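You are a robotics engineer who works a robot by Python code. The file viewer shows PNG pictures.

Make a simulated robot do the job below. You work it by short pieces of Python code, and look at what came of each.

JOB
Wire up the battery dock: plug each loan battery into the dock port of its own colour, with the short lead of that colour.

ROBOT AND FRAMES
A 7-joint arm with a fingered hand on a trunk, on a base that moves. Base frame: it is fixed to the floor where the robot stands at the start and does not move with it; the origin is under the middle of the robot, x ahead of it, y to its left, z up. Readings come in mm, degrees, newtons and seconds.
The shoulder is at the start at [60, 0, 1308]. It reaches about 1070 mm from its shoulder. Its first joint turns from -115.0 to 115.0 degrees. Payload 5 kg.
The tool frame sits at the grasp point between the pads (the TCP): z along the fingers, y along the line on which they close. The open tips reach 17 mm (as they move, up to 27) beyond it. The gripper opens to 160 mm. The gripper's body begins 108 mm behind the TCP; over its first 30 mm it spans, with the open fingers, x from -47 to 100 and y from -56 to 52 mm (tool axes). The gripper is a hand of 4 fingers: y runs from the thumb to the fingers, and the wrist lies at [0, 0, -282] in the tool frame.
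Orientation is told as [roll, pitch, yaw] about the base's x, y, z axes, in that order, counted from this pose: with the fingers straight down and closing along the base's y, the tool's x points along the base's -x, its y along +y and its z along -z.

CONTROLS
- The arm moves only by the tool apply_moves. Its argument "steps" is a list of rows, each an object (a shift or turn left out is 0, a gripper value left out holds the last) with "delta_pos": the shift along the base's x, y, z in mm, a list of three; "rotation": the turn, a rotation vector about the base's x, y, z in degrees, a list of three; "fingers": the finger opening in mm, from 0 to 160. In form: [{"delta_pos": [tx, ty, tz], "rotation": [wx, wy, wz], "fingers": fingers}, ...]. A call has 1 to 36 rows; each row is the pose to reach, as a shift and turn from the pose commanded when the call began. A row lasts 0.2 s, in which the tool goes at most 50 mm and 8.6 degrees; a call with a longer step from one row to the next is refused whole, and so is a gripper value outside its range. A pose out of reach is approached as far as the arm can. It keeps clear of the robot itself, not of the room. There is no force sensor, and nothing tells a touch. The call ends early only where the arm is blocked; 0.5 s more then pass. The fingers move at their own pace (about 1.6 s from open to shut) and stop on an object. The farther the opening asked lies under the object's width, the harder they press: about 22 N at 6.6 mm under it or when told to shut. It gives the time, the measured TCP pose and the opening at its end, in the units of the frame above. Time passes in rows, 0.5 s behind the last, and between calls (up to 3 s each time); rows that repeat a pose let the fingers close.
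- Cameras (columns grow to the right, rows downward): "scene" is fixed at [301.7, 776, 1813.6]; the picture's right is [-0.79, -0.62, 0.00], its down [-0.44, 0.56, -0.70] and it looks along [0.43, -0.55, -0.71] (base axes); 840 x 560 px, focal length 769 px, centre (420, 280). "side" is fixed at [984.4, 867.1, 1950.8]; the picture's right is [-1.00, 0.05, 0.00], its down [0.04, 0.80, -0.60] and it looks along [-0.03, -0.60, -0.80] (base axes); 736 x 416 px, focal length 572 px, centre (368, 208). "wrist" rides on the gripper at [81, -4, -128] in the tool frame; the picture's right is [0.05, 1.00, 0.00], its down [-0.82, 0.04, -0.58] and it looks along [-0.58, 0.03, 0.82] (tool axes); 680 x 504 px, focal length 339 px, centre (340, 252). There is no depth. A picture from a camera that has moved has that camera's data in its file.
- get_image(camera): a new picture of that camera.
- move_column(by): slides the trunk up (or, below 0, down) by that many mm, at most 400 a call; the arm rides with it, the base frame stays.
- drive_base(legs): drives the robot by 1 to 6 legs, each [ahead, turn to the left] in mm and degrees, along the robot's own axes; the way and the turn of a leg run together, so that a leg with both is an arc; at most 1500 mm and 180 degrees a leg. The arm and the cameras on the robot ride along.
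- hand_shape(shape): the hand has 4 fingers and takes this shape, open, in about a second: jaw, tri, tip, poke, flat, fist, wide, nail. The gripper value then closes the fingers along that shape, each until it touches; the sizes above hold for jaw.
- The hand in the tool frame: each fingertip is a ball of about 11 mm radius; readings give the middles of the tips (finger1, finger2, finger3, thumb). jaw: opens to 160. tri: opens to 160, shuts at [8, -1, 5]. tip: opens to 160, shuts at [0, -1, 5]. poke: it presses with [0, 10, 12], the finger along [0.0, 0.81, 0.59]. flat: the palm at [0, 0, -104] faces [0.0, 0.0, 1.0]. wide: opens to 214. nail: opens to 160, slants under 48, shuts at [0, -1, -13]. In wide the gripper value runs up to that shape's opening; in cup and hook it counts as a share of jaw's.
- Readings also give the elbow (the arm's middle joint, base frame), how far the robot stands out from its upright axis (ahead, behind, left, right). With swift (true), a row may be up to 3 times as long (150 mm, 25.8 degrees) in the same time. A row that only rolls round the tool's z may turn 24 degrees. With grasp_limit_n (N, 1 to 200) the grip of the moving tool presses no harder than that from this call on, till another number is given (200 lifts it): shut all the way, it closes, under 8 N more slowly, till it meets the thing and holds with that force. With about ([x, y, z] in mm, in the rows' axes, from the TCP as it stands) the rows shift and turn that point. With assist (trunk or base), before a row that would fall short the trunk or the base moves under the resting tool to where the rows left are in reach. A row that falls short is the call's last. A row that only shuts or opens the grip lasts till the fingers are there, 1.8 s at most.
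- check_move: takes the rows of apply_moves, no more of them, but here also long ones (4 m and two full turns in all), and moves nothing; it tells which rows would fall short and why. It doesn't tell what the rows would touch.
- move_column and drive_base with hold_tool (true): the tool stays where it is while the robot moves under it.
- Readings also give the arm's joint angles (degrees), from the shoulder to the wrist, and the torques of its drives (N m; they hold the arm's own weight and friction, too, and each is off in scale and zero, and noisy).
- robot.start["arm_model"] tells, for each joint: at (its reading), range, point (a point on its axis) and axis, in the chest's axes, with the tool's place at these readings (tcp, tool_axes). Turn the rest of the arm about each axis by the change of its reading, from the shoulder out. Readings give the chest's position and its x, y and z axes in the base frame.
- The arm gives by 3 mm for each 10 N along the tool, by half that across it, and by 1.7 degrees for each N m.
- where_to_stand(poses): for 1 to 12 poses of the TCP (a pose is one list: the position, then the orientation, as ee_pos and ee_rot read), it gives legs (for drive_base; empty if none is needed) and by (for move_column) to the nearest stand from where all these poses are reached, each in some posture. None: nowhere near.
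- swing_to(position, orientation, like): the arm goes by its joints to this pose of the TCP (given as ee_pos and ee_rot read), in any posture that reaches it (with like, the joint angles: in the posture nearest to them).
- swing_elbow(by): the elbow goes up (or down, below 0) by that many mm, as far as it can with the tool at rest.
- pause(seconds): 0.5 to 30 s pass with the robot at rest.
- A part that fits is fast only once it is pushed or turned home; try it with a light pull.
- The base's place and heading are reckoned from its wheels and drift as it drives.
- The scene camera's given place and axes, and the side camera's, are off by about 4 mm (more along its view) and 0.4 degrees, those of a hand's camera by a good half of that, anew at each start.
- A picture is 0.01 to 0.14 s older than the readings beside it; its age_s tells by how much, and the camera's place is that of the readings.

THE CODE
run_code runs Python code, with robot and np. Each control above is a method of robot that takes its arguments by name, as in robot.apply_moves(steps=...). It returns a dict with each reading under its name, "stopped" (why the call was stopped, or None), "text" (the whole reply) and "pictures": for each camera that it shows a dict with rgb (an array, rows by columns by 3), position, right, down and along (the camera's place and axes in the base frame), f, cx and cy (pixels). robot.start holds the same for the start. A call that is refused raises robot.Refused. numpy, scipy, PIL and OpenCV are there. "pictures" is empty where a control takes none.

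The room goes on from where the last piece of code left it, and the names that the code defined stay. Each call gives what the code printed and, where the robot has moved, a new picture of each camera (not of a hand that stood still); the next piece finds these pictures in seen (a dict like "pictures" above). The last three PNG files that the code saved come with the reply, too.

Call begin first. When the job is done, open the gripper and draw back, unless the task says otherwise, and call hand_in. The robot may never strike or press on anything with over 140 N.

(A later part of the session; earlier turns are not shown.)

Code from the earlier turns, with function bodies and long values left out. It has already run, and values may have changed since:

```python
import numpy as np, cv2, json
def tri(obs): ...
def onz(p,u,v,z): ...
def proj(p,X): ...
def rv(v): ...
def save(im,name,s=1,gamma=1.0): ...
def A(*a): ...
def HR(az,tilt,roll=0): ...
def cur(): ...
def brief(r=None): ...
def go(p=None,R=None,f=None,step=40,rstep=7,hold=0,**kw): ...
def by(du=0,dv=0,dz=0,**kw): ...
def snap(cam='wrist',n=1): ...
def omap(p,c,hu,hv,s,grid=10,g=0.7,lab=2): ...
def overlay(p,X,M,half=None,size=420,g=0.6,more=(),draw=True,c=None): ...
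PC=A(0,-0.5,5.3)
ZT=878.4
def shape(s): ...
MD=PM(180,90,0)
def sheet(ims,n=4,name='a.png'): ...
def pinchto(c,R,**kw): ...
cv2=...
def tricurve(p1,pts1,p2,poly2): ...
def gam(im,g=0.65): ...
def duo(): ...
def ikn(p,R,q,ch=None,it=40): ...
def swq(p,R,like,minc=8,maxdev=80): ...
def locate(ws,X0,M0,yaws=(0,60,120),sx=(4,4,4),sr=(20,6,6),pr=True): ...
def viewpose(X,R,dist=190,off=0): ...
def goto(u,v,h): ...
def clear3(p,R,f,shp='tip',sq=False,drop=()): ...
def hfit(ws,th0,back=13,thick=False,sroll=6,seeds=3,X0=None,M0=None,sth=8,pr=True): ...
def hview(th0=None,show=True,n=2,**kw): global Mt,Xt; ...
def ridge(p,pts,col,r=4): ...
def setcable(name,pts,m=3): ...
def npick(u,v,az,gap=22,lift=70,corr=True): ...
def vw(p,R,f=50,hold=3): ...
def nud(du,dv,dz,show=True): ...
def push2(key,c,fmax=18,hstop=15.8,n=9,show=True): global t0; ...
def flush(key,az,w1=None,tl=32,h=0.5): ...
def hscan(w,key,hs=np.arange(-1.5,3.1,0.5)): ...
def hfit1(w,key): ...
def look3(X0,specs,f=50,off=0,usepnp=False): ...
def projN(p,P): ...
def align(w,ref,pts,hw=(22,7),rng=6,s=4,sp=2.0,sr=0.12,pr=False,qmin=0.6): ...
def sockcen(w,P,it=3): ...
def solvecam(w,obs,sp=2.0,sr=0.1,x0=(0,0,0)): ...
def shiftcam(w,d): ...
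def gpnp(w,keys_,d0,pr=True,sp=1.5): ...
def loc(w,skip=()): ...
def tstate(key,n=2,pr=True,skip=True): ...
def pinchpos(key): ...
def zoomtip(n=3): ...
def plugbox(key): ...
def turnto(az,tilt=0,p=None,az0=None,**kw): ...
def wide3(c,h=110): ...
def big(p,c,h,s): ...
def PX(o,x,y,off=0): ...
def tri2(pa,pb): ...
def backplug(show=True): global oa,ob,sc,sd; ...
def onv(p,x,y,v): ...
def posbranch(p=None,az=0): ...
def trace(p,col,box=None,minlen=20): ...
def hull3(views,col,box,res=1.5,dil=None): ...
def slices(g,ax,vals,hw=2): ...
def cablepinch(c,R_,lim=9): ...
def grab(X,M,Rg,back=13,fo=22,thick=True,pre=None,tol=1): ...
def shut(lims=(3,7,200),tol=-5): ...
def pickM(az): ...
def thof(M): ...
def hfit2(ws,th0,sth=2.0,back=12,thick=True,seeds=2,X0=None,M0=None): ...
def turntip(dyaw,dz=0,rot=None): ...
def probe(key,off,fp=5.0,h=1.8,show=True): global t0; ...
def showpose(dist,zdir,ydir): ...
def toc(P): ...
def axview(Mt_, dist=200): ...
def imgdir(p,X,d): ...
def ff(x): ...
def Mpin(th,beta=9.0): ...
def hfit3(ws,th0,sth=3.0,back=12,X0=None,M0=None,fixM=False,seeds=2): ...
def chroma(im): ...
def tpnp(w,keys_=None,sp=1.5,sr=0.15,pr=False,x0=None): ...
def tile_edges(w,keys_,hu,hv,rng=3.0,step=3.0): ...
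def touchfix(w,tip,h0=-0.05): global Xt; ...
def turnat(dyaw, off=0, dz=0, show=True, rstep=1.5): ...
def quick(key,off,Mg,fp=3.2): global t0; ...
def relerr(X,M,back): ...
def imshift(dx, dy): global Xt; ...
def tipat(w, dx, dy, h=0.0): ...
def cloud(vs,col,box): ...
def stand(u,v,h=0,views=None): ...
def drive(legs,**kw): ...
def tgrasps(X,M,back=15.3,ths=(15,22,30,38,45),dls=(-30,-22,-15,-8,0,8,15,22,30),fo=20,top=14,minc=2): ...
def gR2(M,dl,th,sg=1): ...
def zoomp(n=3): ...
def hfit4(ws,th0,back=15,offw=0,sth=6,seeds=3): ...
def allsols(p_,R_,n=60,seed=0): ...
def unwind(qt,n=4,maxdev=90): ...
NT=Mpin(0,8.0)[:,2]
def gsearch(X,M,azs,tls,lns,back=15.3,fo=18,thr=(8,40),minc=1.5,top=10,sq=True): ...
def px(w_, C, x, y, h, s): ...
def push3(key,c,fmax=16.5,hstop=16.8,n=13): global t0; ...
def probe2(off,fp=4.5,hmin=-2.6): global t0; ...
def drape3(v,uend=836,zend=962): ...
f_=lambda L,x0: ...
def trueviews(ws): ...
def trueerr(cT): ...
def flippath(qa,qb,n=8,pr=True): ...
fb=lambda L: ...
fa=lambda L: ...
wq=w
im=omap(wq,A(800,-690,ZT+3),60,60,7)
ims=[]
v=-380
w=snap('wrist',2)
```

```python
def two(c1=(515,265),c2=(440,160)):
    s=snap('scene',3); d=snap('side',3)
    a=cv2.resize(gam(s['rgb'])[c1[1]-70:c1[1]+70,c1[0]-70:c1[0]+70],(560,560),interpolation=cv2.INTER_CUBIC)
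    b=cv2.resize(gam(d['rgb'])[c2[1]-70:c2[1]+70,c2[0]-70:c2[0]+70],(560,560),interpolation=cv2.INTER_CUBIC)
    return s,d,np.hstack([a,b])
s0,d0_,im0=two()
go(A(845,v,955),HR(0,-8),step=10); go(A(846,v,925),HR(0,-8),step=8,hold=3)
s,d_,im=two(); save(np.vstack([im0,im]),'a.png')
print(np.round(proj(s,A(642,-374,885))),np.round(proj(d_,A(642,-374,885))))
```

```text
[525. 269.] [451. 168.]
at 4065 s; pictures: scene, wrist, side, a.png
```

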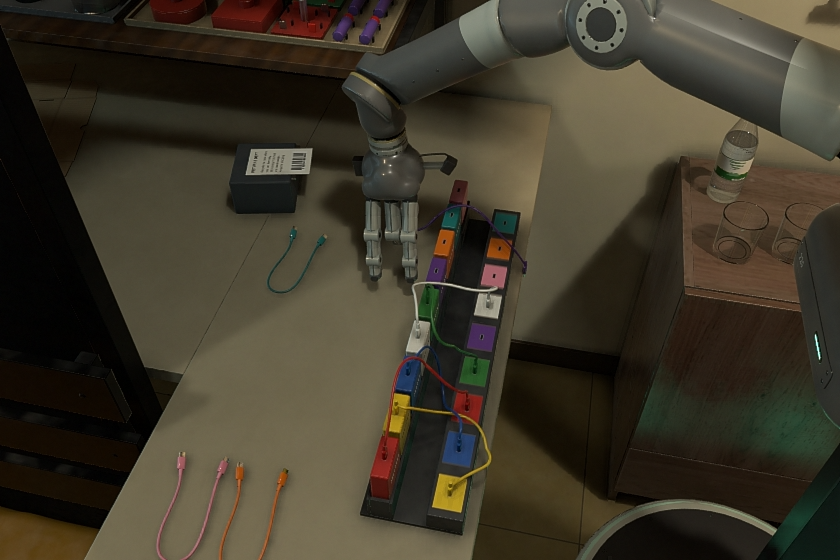

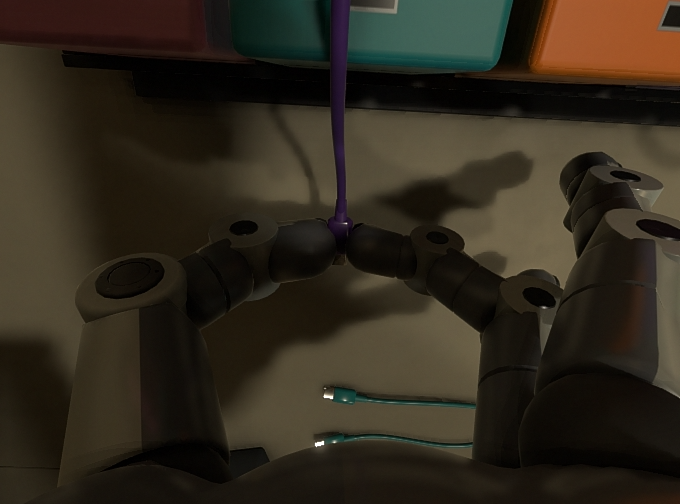

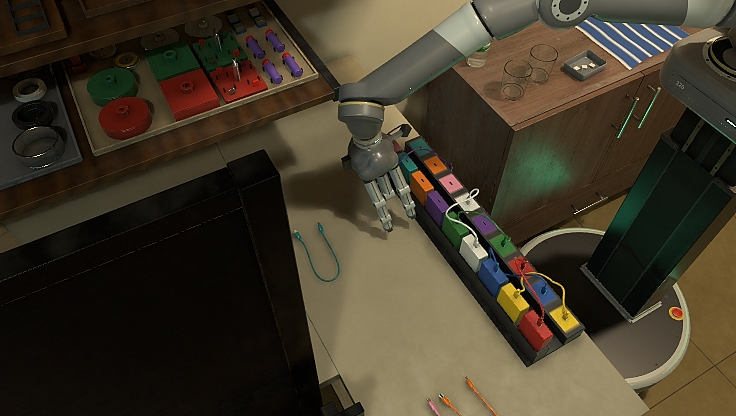

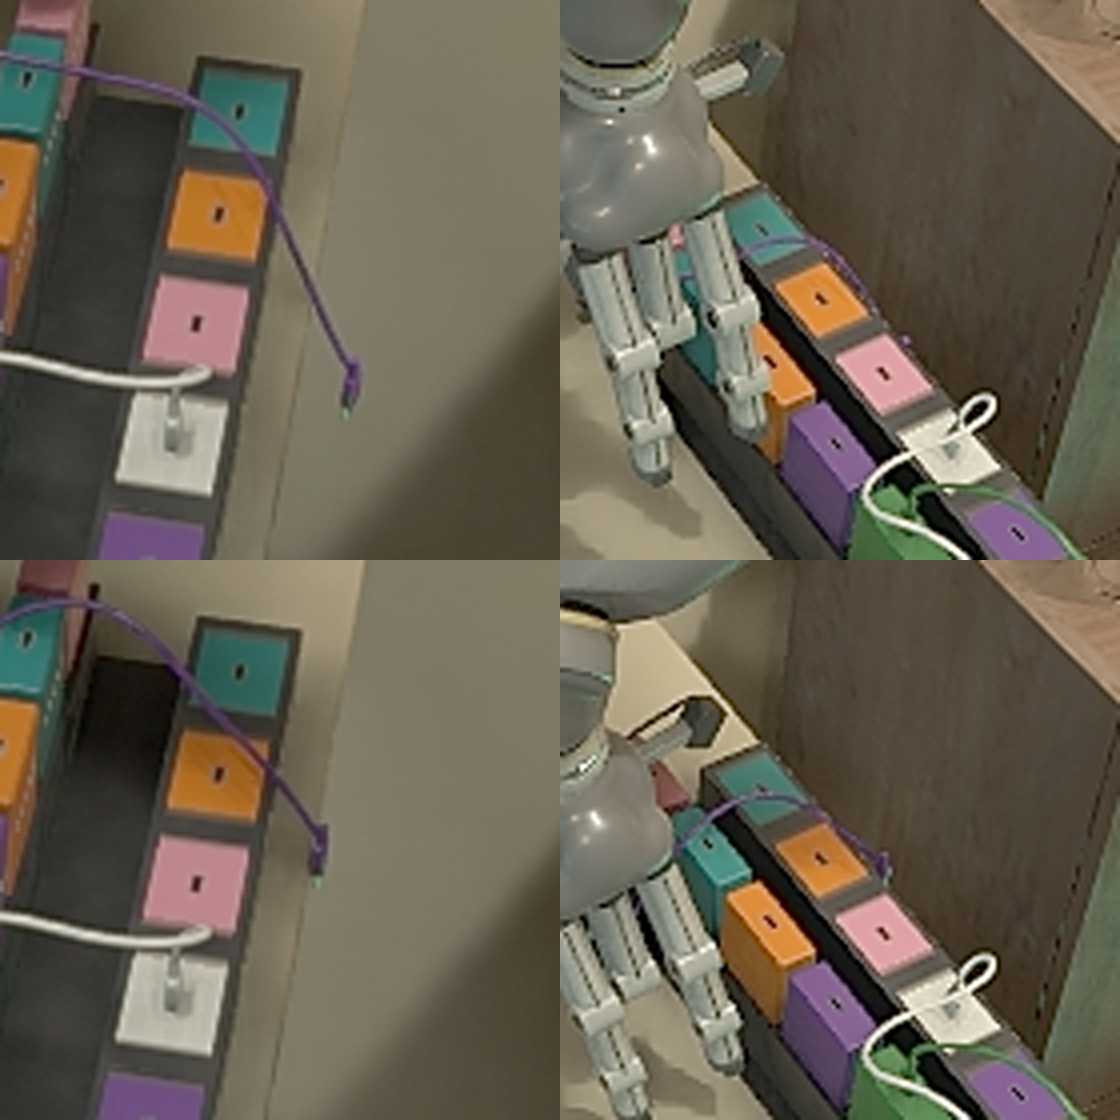

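```python
go(A(843,v,917),HR(0,-8),step=5,hold=2)
go(f=26,hold=5,grasp_limit_n=200); go(A(850,v,990),HR(0,-8),step=12); go(A(820,v,1070),HR(0,0),step=20); shape('tip')
s,d_,im=two(); save(im,'b.png')
go(A(640,v,1060),HR(0,10),f=50,step=30); go(A(590,v,970),HR(0,15),step=25)
C=A(643,-376,892)
ws=look3(C,[(0,18,215),(35,18,215),(-25,18,215)]); brief()
wt=trueviews(ws)
ims=[big(w,C,45,400)[0] if False else overlay(w,C+A(0,0,-8),MD,size=400,half=60,draw=False) for w in wt]; sheet(ims,3)
```

```text
skip -25 18 (-4.1, 'f3', 'archW2')
t 4078.5 at [ 605.7 -402.4  934.7] err [ 0.1  1.2 -0.7] rerr [-0.1 -0.1  0. ] gap 50.3 q [  81   61   35  110  -45   23 -155] elb [ 306. -424. 1526.] 
tpnp [ 3.82 -0.21 -0.69 -0.1   0.22  0.13] 123 rms 0.15
tpnp [ 2.99 -0.66 -0.27 -0.08  0.36 -0.02] 137 rms 0.14
at 4078 s; pictures: scene, wrist, side, b.png, a.png
```

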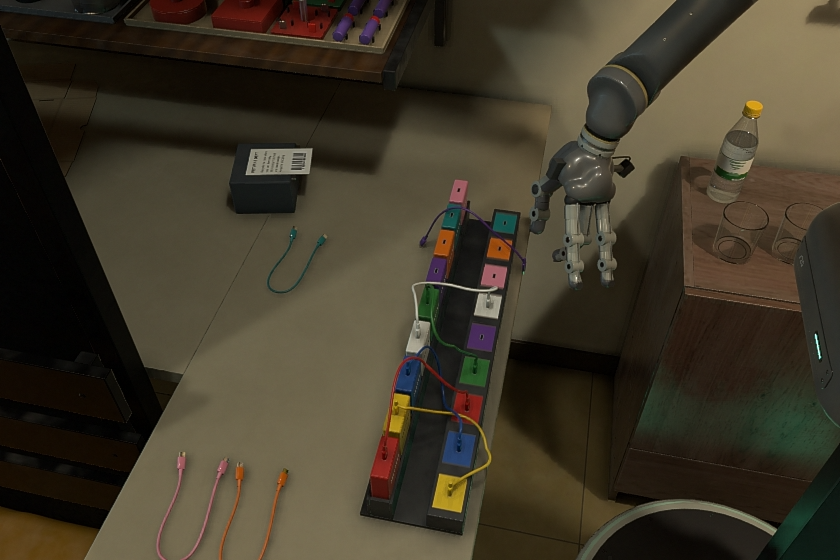

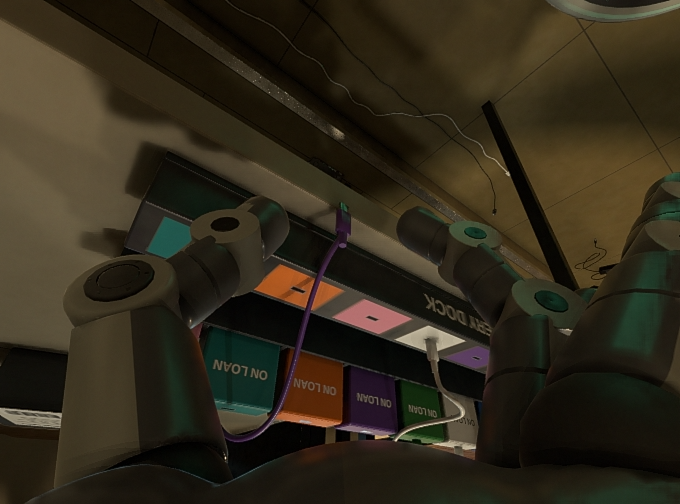

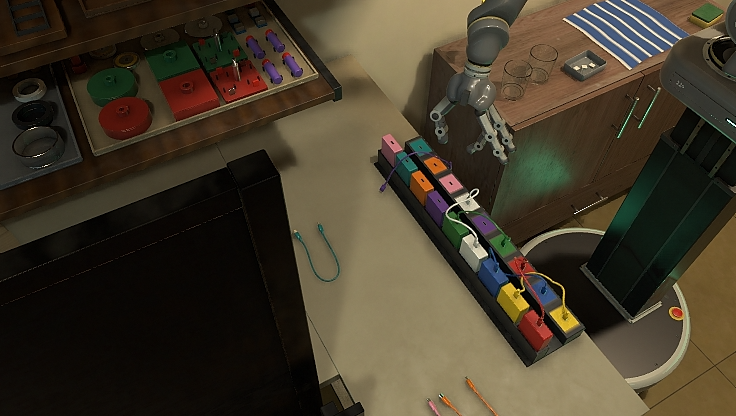

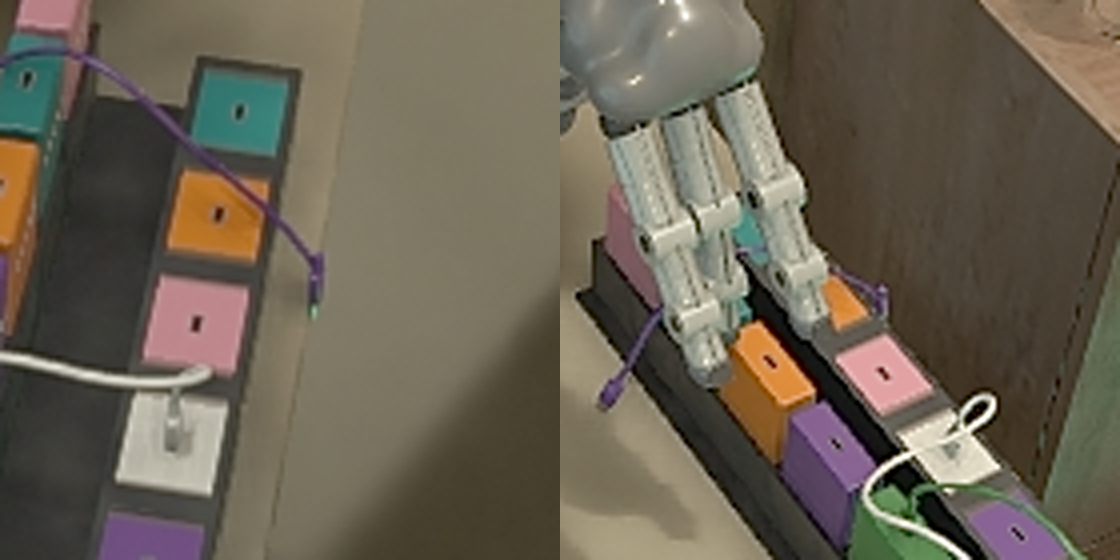

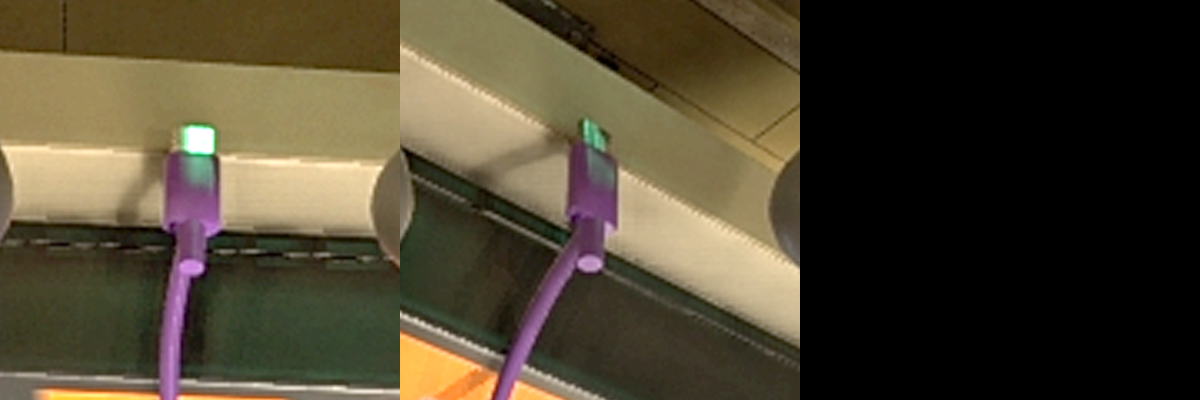

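```python
X,M,w2=locate(wt,C+A(0,0,-8),MD,sx=(4,4,4),sr=(20,10,10))
ims=[overlay(w,X,M,size=330,half=45) for w in w2]
Xf,Mf=X.copy(),M.copy()
s=snap('scene',2); d_=snap('side',2)
Cb,rs=tri([(s,423,242),(d_,382,189)]); print(Cb,rs)
go(A(600,-400,1000),HR(10,10),step=25); go(A(700,-400,1090),HR(0,0),step=30)
for az,tl,dd in [(0,0,200),(-60,5,200),(60,5,200),(-90,10,200),(90,10,200),(180,10,200)]:
    R_=HR(az,tl); p_=viewpose(Cb,R_,dd); print(az,tl,np.round(p_),clear3(p_,R_,50),ikn(p_,R_,[35,60,10,70,-30,57,-122-az])[1].round(2))
sheet(ims,3)
```

```text
locate s 0.59 X [ 642.8 -377.6  880.2] lean [3.9 1.1] yaw -4.2 ray res [0.0, 0.0] alt yaw [' -4.2', ' -4.2']
[ 825.   -398.72  888.98] [0.51, 0.51]
0 0 [ 802. -399.  932.] (-22.5, 'f1', 'bats') 0.0
-60 5 [ 811. -376.  930.] (-23.4, 'th', 'bats') 0.0
60 5 [ 812. -422.  930.] (-20.7, 'f2', 'bats') 0.06
-90 10 [ 824. -369.  927.] (-23.7, 'th', 'bats') 0.0
90 10 [ 826. -429.  927.] (-22.0, 'f2', 'bats') 0.79
180 10 [ 855. -398.  927.] (1.9, 'wrist', 'shelf') 2.34
at 4081 s; pictures: scene, wrist, side, a.png
```

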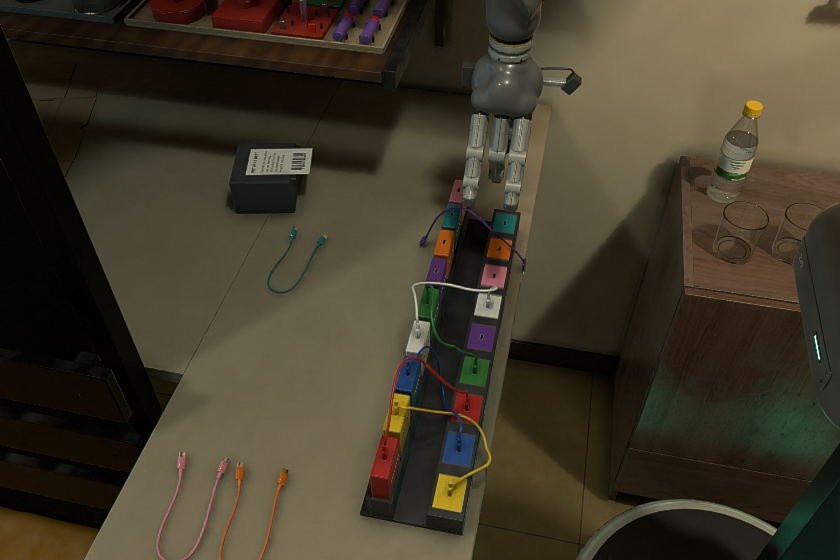

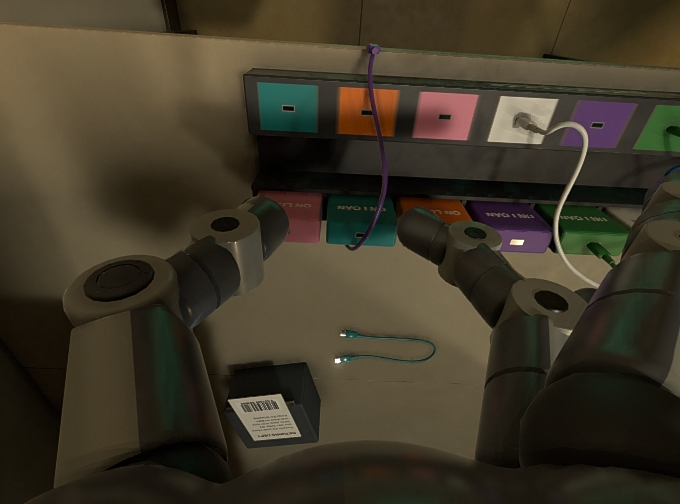

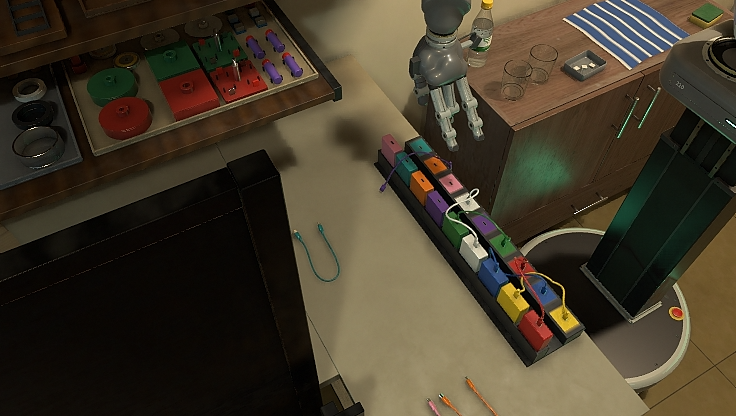

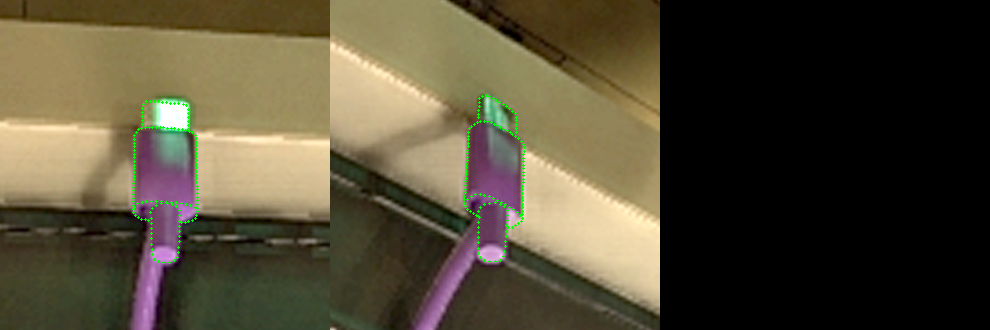

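```python
w=trueviews([snap('wrist',3)])[0]
Pp=tricurve(w,[(372,80),(376,120),(384,160),(385,185),(378,212),(365,235)],s,[(523,260),(505,240),(490,222),(478,211),(466,207),(450,208),(438,216),(428,230)])
Pq=tricurve(w,[(372,80),(376,120),(384,160),(385,185),(378,212),(365,235)],wt[1],[(340,238),(318,275),(303,320),(292,365),(275,415),(255,437),(228,437)])
```

```text
tpnp [ 3.02 -1.34 -0.13 -0.09 -0.02  0.12] 229 rms 0.13
(372, 80) [ 662.8 -379.   918.8] 0.09
(376, 120) [ 685.7 -375.8  949.6] 0.04
(384, 160) [ 705.5 -370.3  980.5] 0.13
(385, 185) [ 718.7 -369.4  994.7] 0.05
(378, 212) [ 736.4 -373.  1002.4] 0.13
(365, 235) [ 760.3 -380.   996.4] 0.04
(372, 80) [ 663.7 -378.3  911.7] 0.05
(376, 120) [ 688.5 -374.5  937.8] 0.02
(384, 160) [ 711.1 -368.1  965.2] 0.03
(385, 185) [ 722.7 -367.9  985.5] 0.02
(378, 212) [ 738.9 -372.4  997.8] 0.01
(365, 235) [ 760.4 -380.   996.2] 0.05
at 4081 s; pictures: none, as the robot has not moved
```

```python
ims=[]
Rc=HR(-15,0); cablepinch(A(746,-375.5,999),Rc)
def fview(C_=A(645,-378,895),half=40):
    w=snap('wrist',2); ims.append(overlay(w,C_,MD,size=330,half=half,draw=False)); return w
fview(); by(7,0,1,hold=2,tol=0); fview(); by(7,0,0,hold=3,tol=0); fview()
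s,d_,im=two(); save(im,'b.png'); sheet(ims,3)
```

```text
gap 0.0
at 4092 s; pictures: scene, wrist, side, b.png, a.png
```

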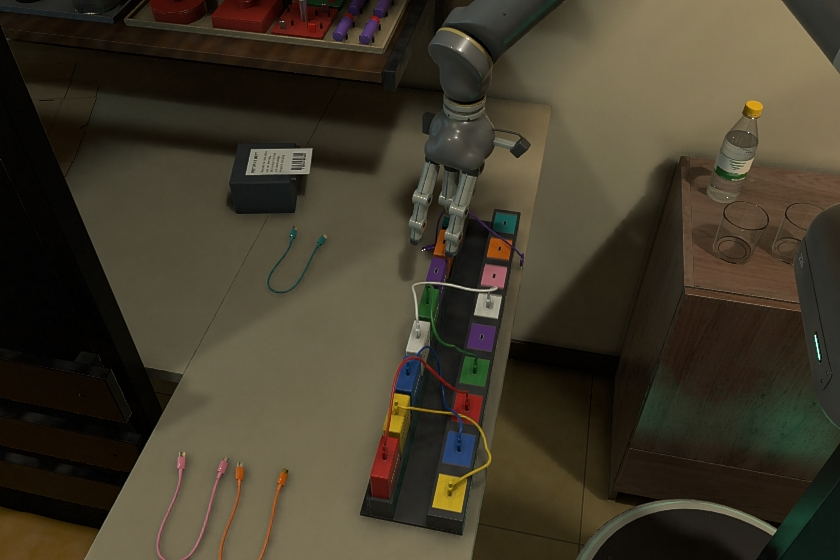

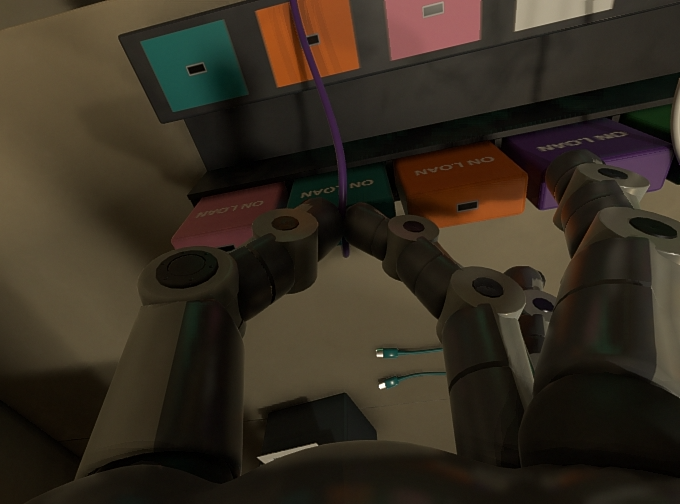

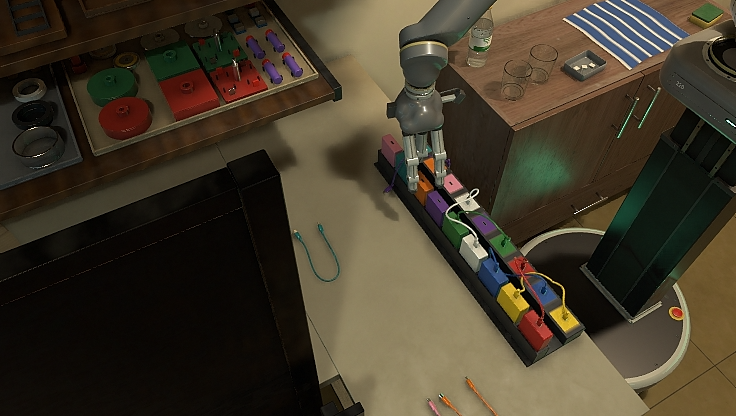

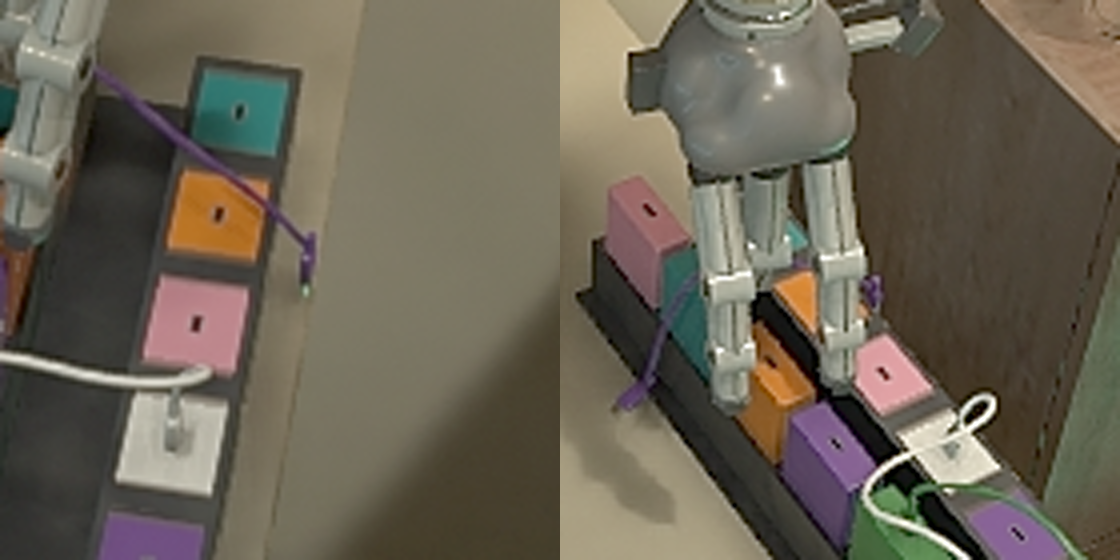

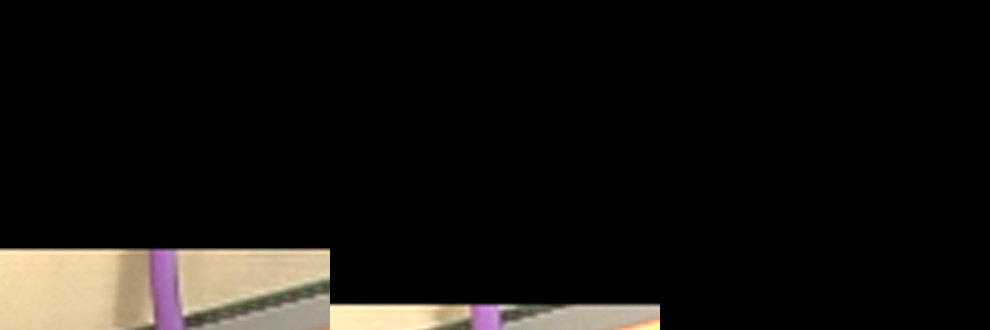

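```python
go(f=22,hold=3,tol=0,grasp_limit_n=200); by(0,0,50,step=15,tol=0)
go(A(640,v,1060),HR(0,10),f=50,step=30); go(A(590,v,970),HR(0,15),step=25)
C=A(648,-378,898)
ws=look3(C,[(0,18,215),(35,18,215),(55,25,215)]); brief()
wt=trueviews(ws)
X,M,w2=locate(wt,C+A(0,0,-8),MD,sx=(4,4,4),sr=(20,10,10))
ims=[overlay(w,X,M,size=400,half=45) for w in w2]; sheet(ims,3)
```

```text
EXTRA [('out of reach, approached as far as the arm can', 'row 6 (row 6: joint 7 at its end (1 is at the shoulder); short by 3.0 mm and 3.0 degrees)')]
skip 55 25 short
t 4101.6 at [ 617.5 -420.   936.2] err [0. 0. 0.] rerr [0. 0. 0.] gap 50.9 q [ 100   87   65  100  -84   62 -173] elb [ 194. -467. 1364.] 
tpnp [ 3.23 -1.41  0.3  -0.05  0.21  0.1 ] 111 rms 0.13
tpnp [ 3.79 -2.26  0.31 -0.1   0.16 -0.04] 138 rms 0.13
locate s 0.64 X [ 658.4 -381.1  889.5] lean [1.9 0.7] yaw 0.0 ray res [0.14, 0.14] alt yaw [' 0.0', ' 0.0']
at 4102 s; pictures: scene, wrist, side, a.png
```

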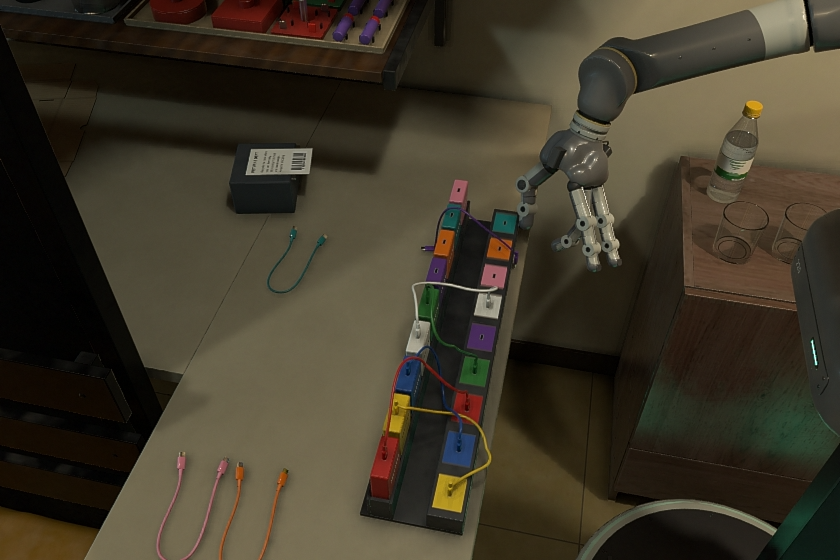

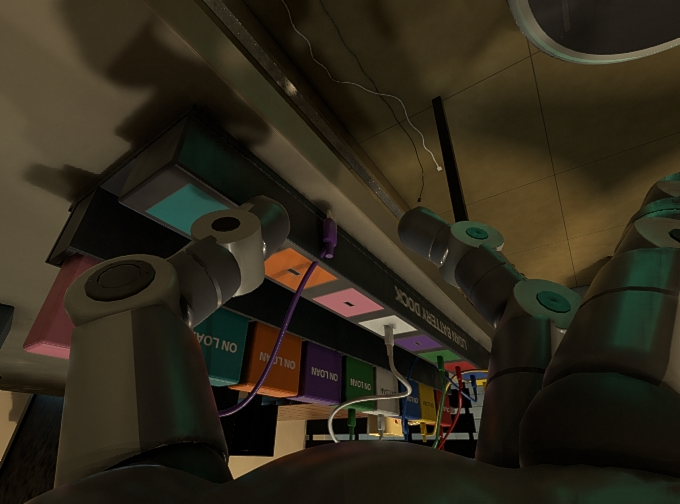

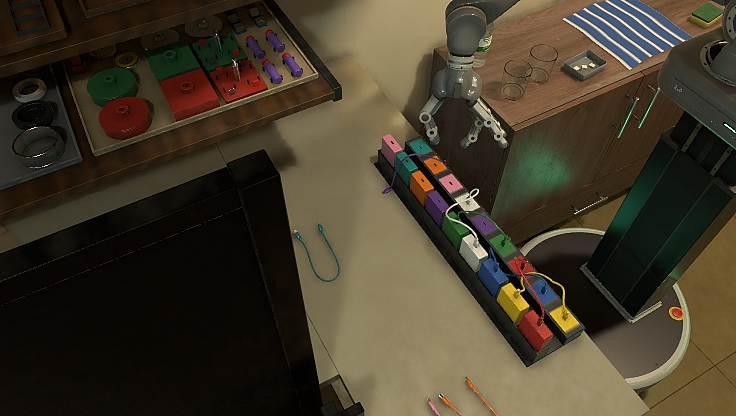

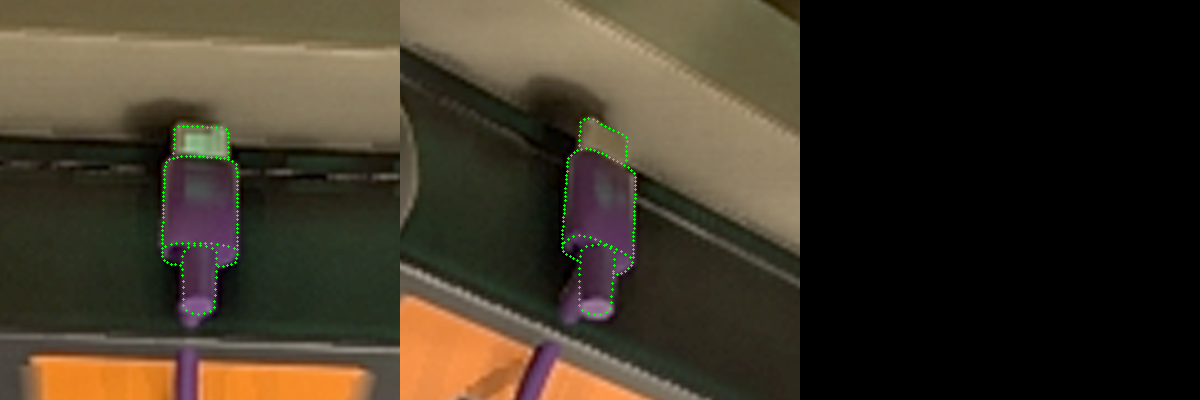

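```python
go(A(590,-400,975),HR(25,18),step=20); go(A(610,-380,1050),HR(0,8),step=25); brief()
go(A(760,-385,1085),HR(0,0),step=30); go(A(865,-390,1020),HR(0,-5),step=25,hold=3); brief()
w=snap('wrist',3); wb1=w; save(gam(w['rgb']),'w.png')
s,d_,im=two((440,225),(395,175)); save(im,'b.png')
```

```text
t 4104.5 at [ 609.8 -380.  1050.7] err [-0.2  0.   0.7] rerr [-0.3 -0.1 -0.1] gap 50.9 q [ 98  67  72 121 -99  66 -90] elb [ 216. -439. 1491.] 
t 4108.0 at [ 865.4 -387.9 1022.8] err [0.4 2.1 2.8] rerr [-0.4  0.1 -0. ] gap 50.9 q [  47   80   59   53  -90   93 -119] elb [ 513. -335. 1403.]
at 4108 s; pictures: scene, wrist, side, w.png, b.png
```

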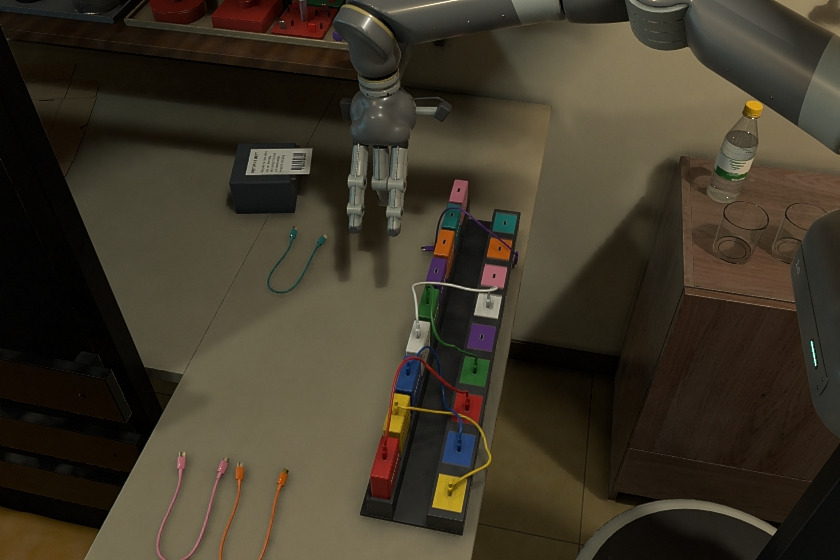

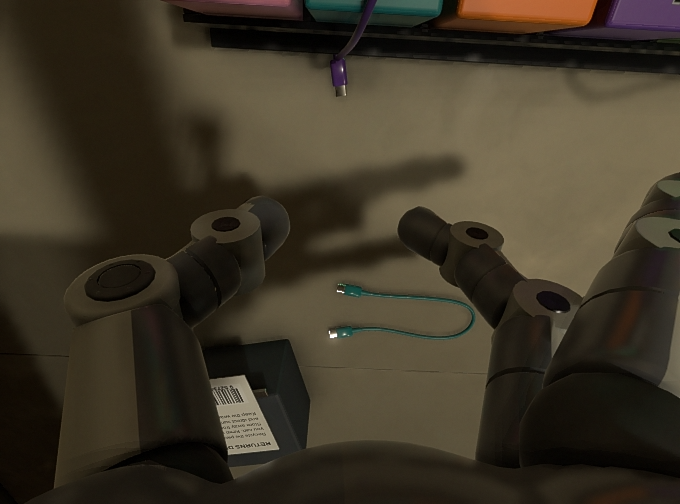

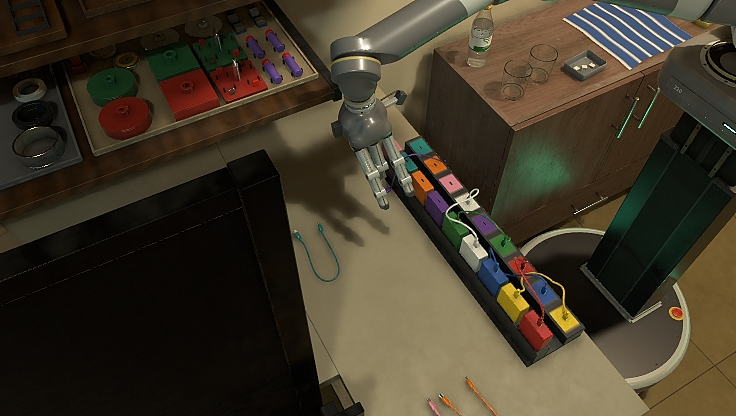

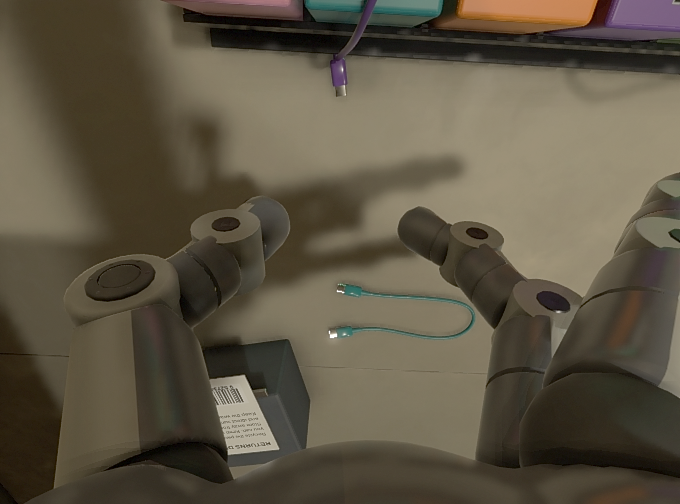

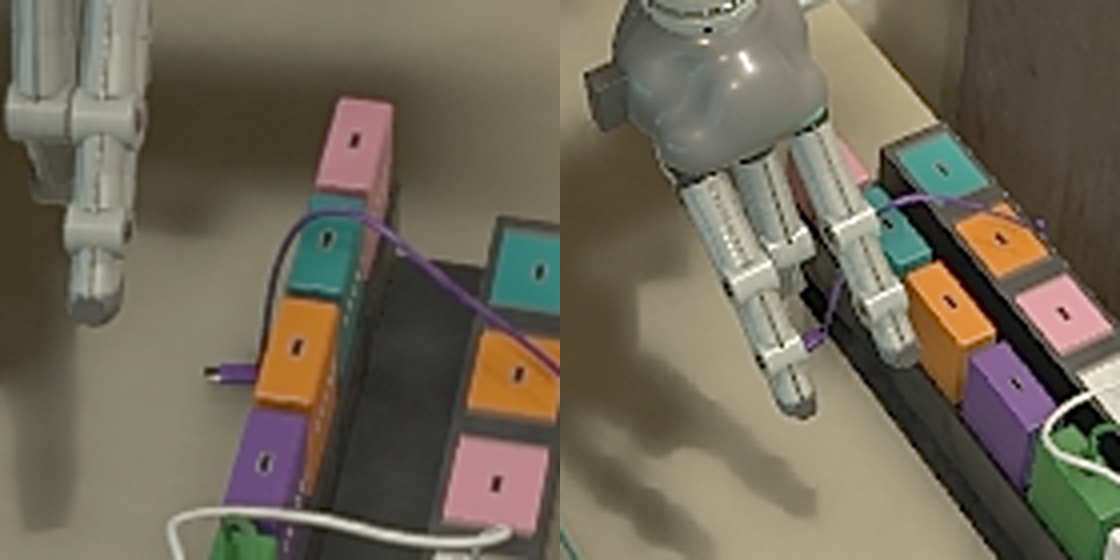

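```python
go(A(800,-380,1090),HR(0,0),step=25); swq(A(760,-370,1100),HR(0,0),[36,48,14,85,-30,57,-122],maxdev=120)
def bestroll(X_,M_,azs,tls=(14,22,30,38),lns=(-24,-16,-8,0,8,16),minc=1.0,fo=14,top=2):
    a=M_[:,0]; cg=X_-a*15.3; out=[]
    for az in azs:
        for tl in tls:
            for ln in lns:
                R_=HR(az,tl)@rv([ln,0,0]); n=R_@NT; at=R_.T@a; th=np.degrees(np.arctan2(at[0],at[2]))
                sd=np.degrees(np.arcsin(n@a)); rl=np.degrees(np.arctan((n@M_[:,1])/(n@M_[:,2])))
                if abs(sd)>17 or not 5<th<45: continue
                out.append((abs(rl),az,tl,ln,th,sd,R_))
    out.sort(key=lambda r:r[0]); k=0
    for r in out:
        R_=r[6]; c=clear3(cg-R_@PC,R_,fo)
        if c[0]<minc: continue
        c2=clear3(cg-R_@PC,R_,3,sq=True)
        if c2[0]<minc: continue
        print('   roll %.0f az %d tl %d ln %d th %.0f side %.0f'%r[:6],c,c2); k+=1
        if k>=top: break
for X_ in (A(643,-378,882),A(646,-378,888),A(636,-378,870),A(634,-378,850),A(643,-465,882),A(655,-470,889)):
    print(X_); bestroll(X_,MD,list(range(20,95,6))+list(range(-90,-20,8)))
```

```text
path: hand (39.9, 'f3', 'archG2', np.float64(0.46)) arm (72.4, 18, 'shelf') dev 51
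t 4112.0 at [ 758.5 -370.3 1100.1] err [-1.5 -0.3  0.1] rerr [ 0.2 -0.1  0.3] gap 50.9 q [  40   43   16   90  -29   57 -124] elb [ 461. -258. 1613.] 
[ 643. -378.  882.]
   roll 64 az 32 tl 22 ln 8 th 22 side -15 (1.1, 'th', 'bar') (3.2, 'th', 'bar')
   roll 66 az 26 tl 14 ln 0 th 14 side -8 (1.5, 'th', 'bar') (1.9, 'thnail', 'table')
[ 646. -378.  888.]
   roll 67 az -26 tl 22 ln -16 th 23 side 7 (1.9, 'f2nail', 'bar') (1.6, 'f1snail', 'bar')
   roll 68 az -26 tl 14 ln -24 th 15 side 16 (3.0, 'f2', 'bar') (4.4, 'f2', 'bar')
[ 636. -378.  870.]
[ 634. -378.  850.]
[ 643. -465.  882.]
   roll 64 az 32 tl 22 ln 8 th 22 side -15 (1.1, 'th', 'bar') (3.2, 'th', 'bar')
   roll 66 az 26 tl 14 ln 0 th 14 side -8 (1.8, 'th', 'bar') (1.9, 'thnail', 'table')
[ 655. -470.  889.]
at 4112 s; pictures: scene, wrist, side
```

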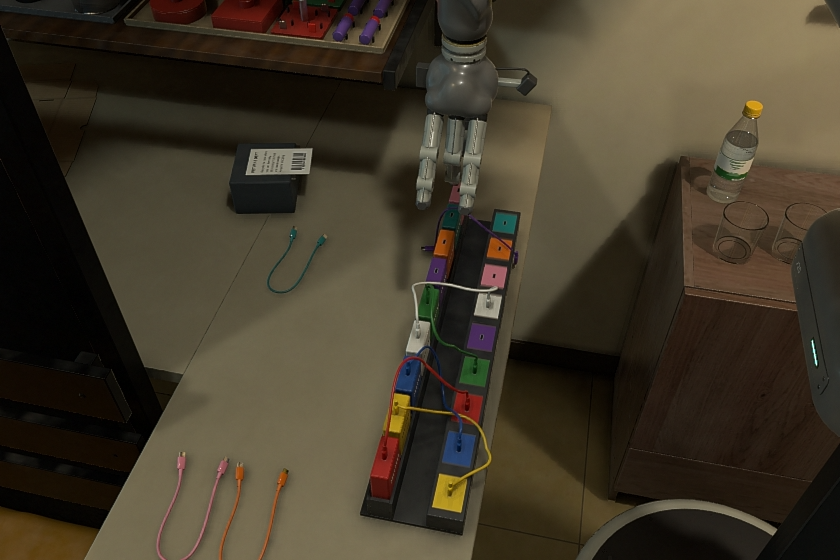

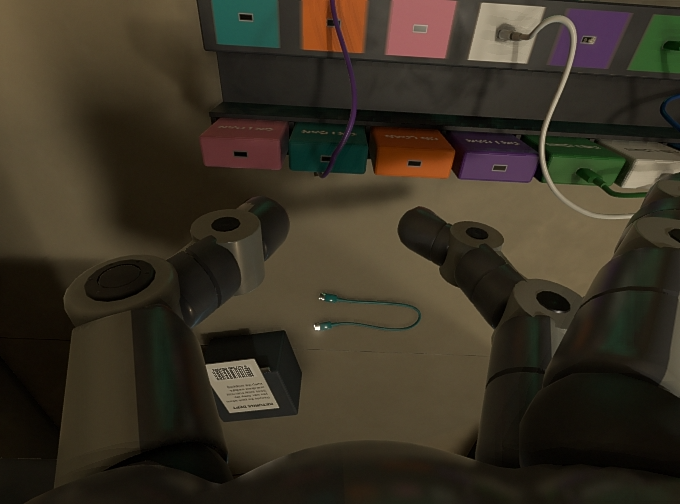

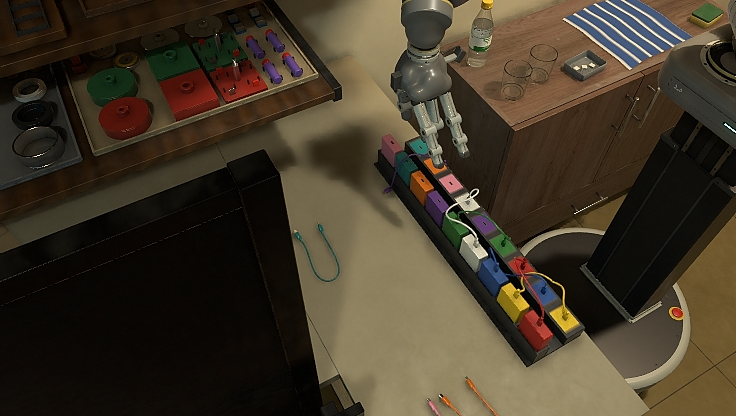

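```python
w=trueviews([snap('wrist',3)])[0]; s=snap('scene',2)
pts=[(338,30),(350,70),(354,105),(350,135),(338,155),(325,172)]
Pq=tricurve(w,pts,wt[1],[tuple(np.array(proj(wt[1],A(660,-381,906))).ravel()[:2])]+[(318,275),(303,320),(292,365),(275,415),(255,437),(228,437)]) if False else None
Pp=tricurve(w,pts,s,[(513,253),(495,236),(478,220),(464,210),(452,208),(443,214),(437,230)])
save(np.hstack([gam(wt[0]['rgb']),gam(wt[1]['rgb'])]),'a.png')
```

```text
tpnp [ 2.91 -0.46 -0.44 -0.02 -0.    0.12] 168 rms 0.14
(338, 30) [ 691.5 -376.9  941.4] 0.02
(350, 70) [ 712.5 -367.7  971.7] 0.03
(354, 105) [ 730.3 -364.3  991.8] 0.06
(350, 135) [ 746.7 -366.  1002. ] 0.09
(338, 155) [ 761.8 -373.2  998.7] 0.08
(325, 172) [ 793.3 -382.8  951.6] 0.0
at 4112 s; pictures: a.png
```

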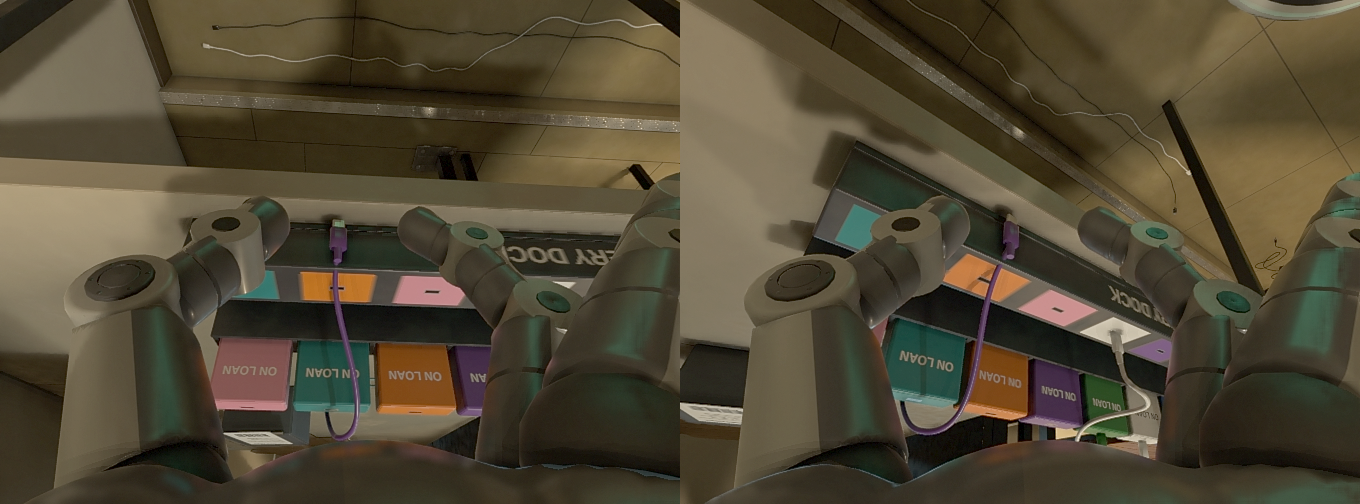

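```python
ims=[]
c=A(744,-365.6,1001); Rc=HR(0,-18); print(clear3(c-Rc@PC,Rc,22),clear3(c-Rc@PC,Rc,0,sq=True))
cablepinch(c,Rc)
def fview(C_=A(648,-378,905),half=45):
    w=snap('wrist',2); ims.append(overlay(w,C_,MD,size=330,half=half,draw=False)); return w
fview()
pc_=cur()[0]+cur()[1]@PC
pinchto(pc_+A(-14,0,12),Rc,step=8,hold=3,tol=0); fview(A(635,-378,915))
R2=rv([30,0,0])@Rc; print(clear3(pc_+A(-14,0,12)-R2@PC,R2,0,sq=True))
pinchto(pc_+A(-14,0,12),R2,hold=5,tol=0); w=fview(A(635,-360,915),60)
sheet(ims,3); save(gam(w['rgb']),'w.png')
```

```text
(15.1, 'f3nail', 'archW8') (3.9, 'f3snail', 'bats')
gap 0.0
(10.4, 'wrist', 'shelf')
at 4122 s; pictures: scene, wrist, side, a.png, w.png
```

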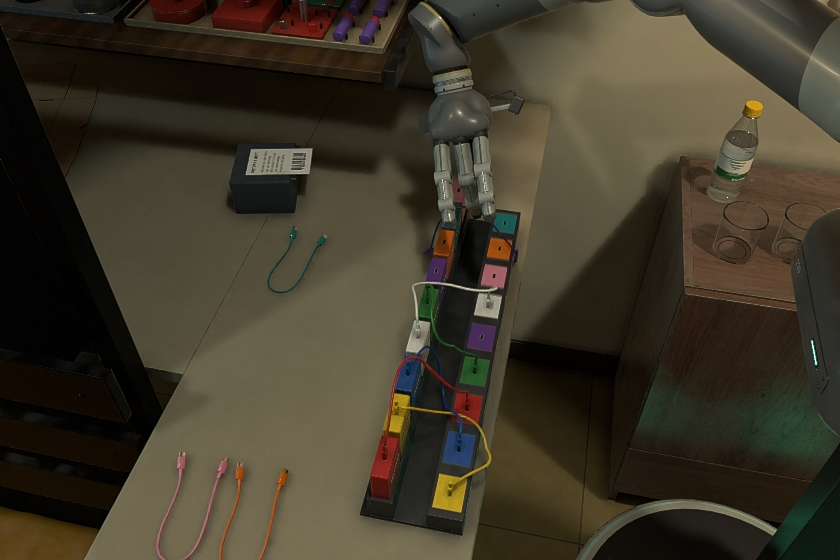

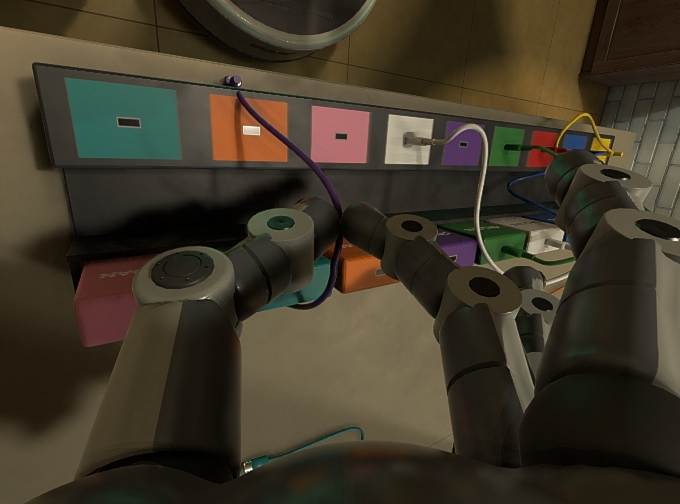

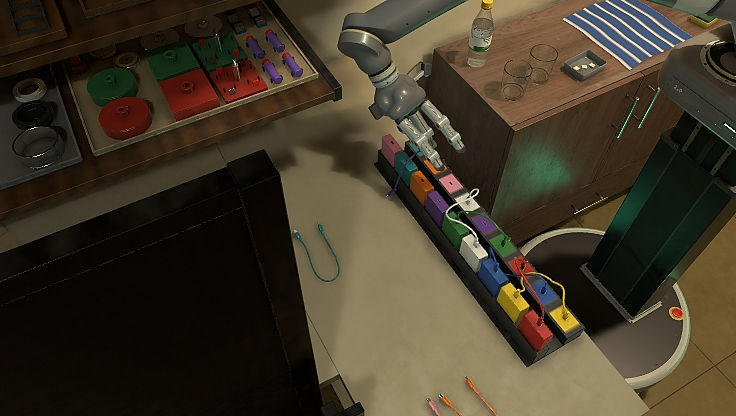

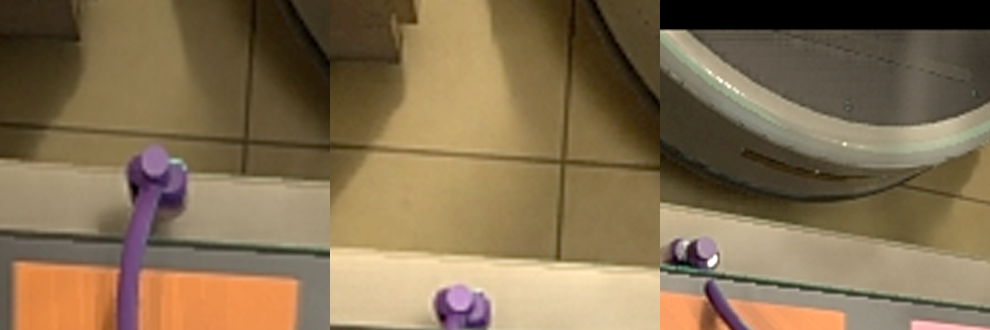

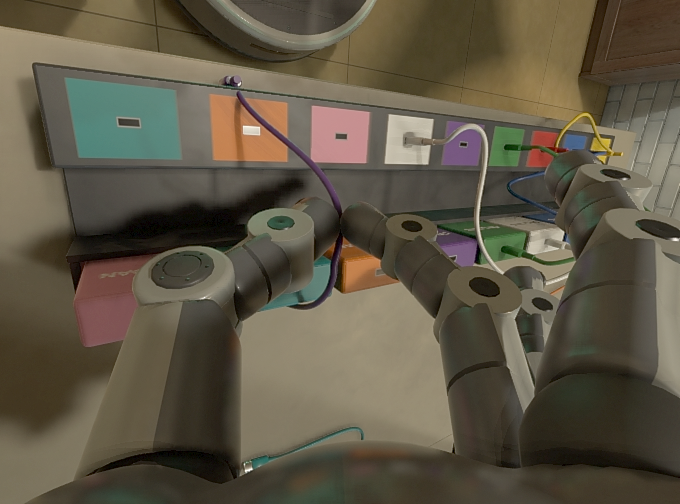

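```python
pinchto(pc_+A(-14,0,14),HR(0,-10),hold=2,tol=0); w0=snap('wrist',2)
go(f=24,hold=3,tol=0,grasp_limit_n=200); by(0,0,40,step=15,tol=0,hold=2); w1_=snap('wrist',2)
save(np.hstack([gam(w0['rgb']),gam(w1_['rgb'])]),'a.png'); brief()
```

```text
t 4127.4 at [ 727.4 -367.4 1059.9] err [-0.5 -0.8  0.1] rerr [0.1 0.1 0. ] gap 24.2 q [  36   49   11   87  -34   65 -125] elb [ 488. -252. 1583.]
at 4127 s; pictures: scene, wrist, side, a.png
```

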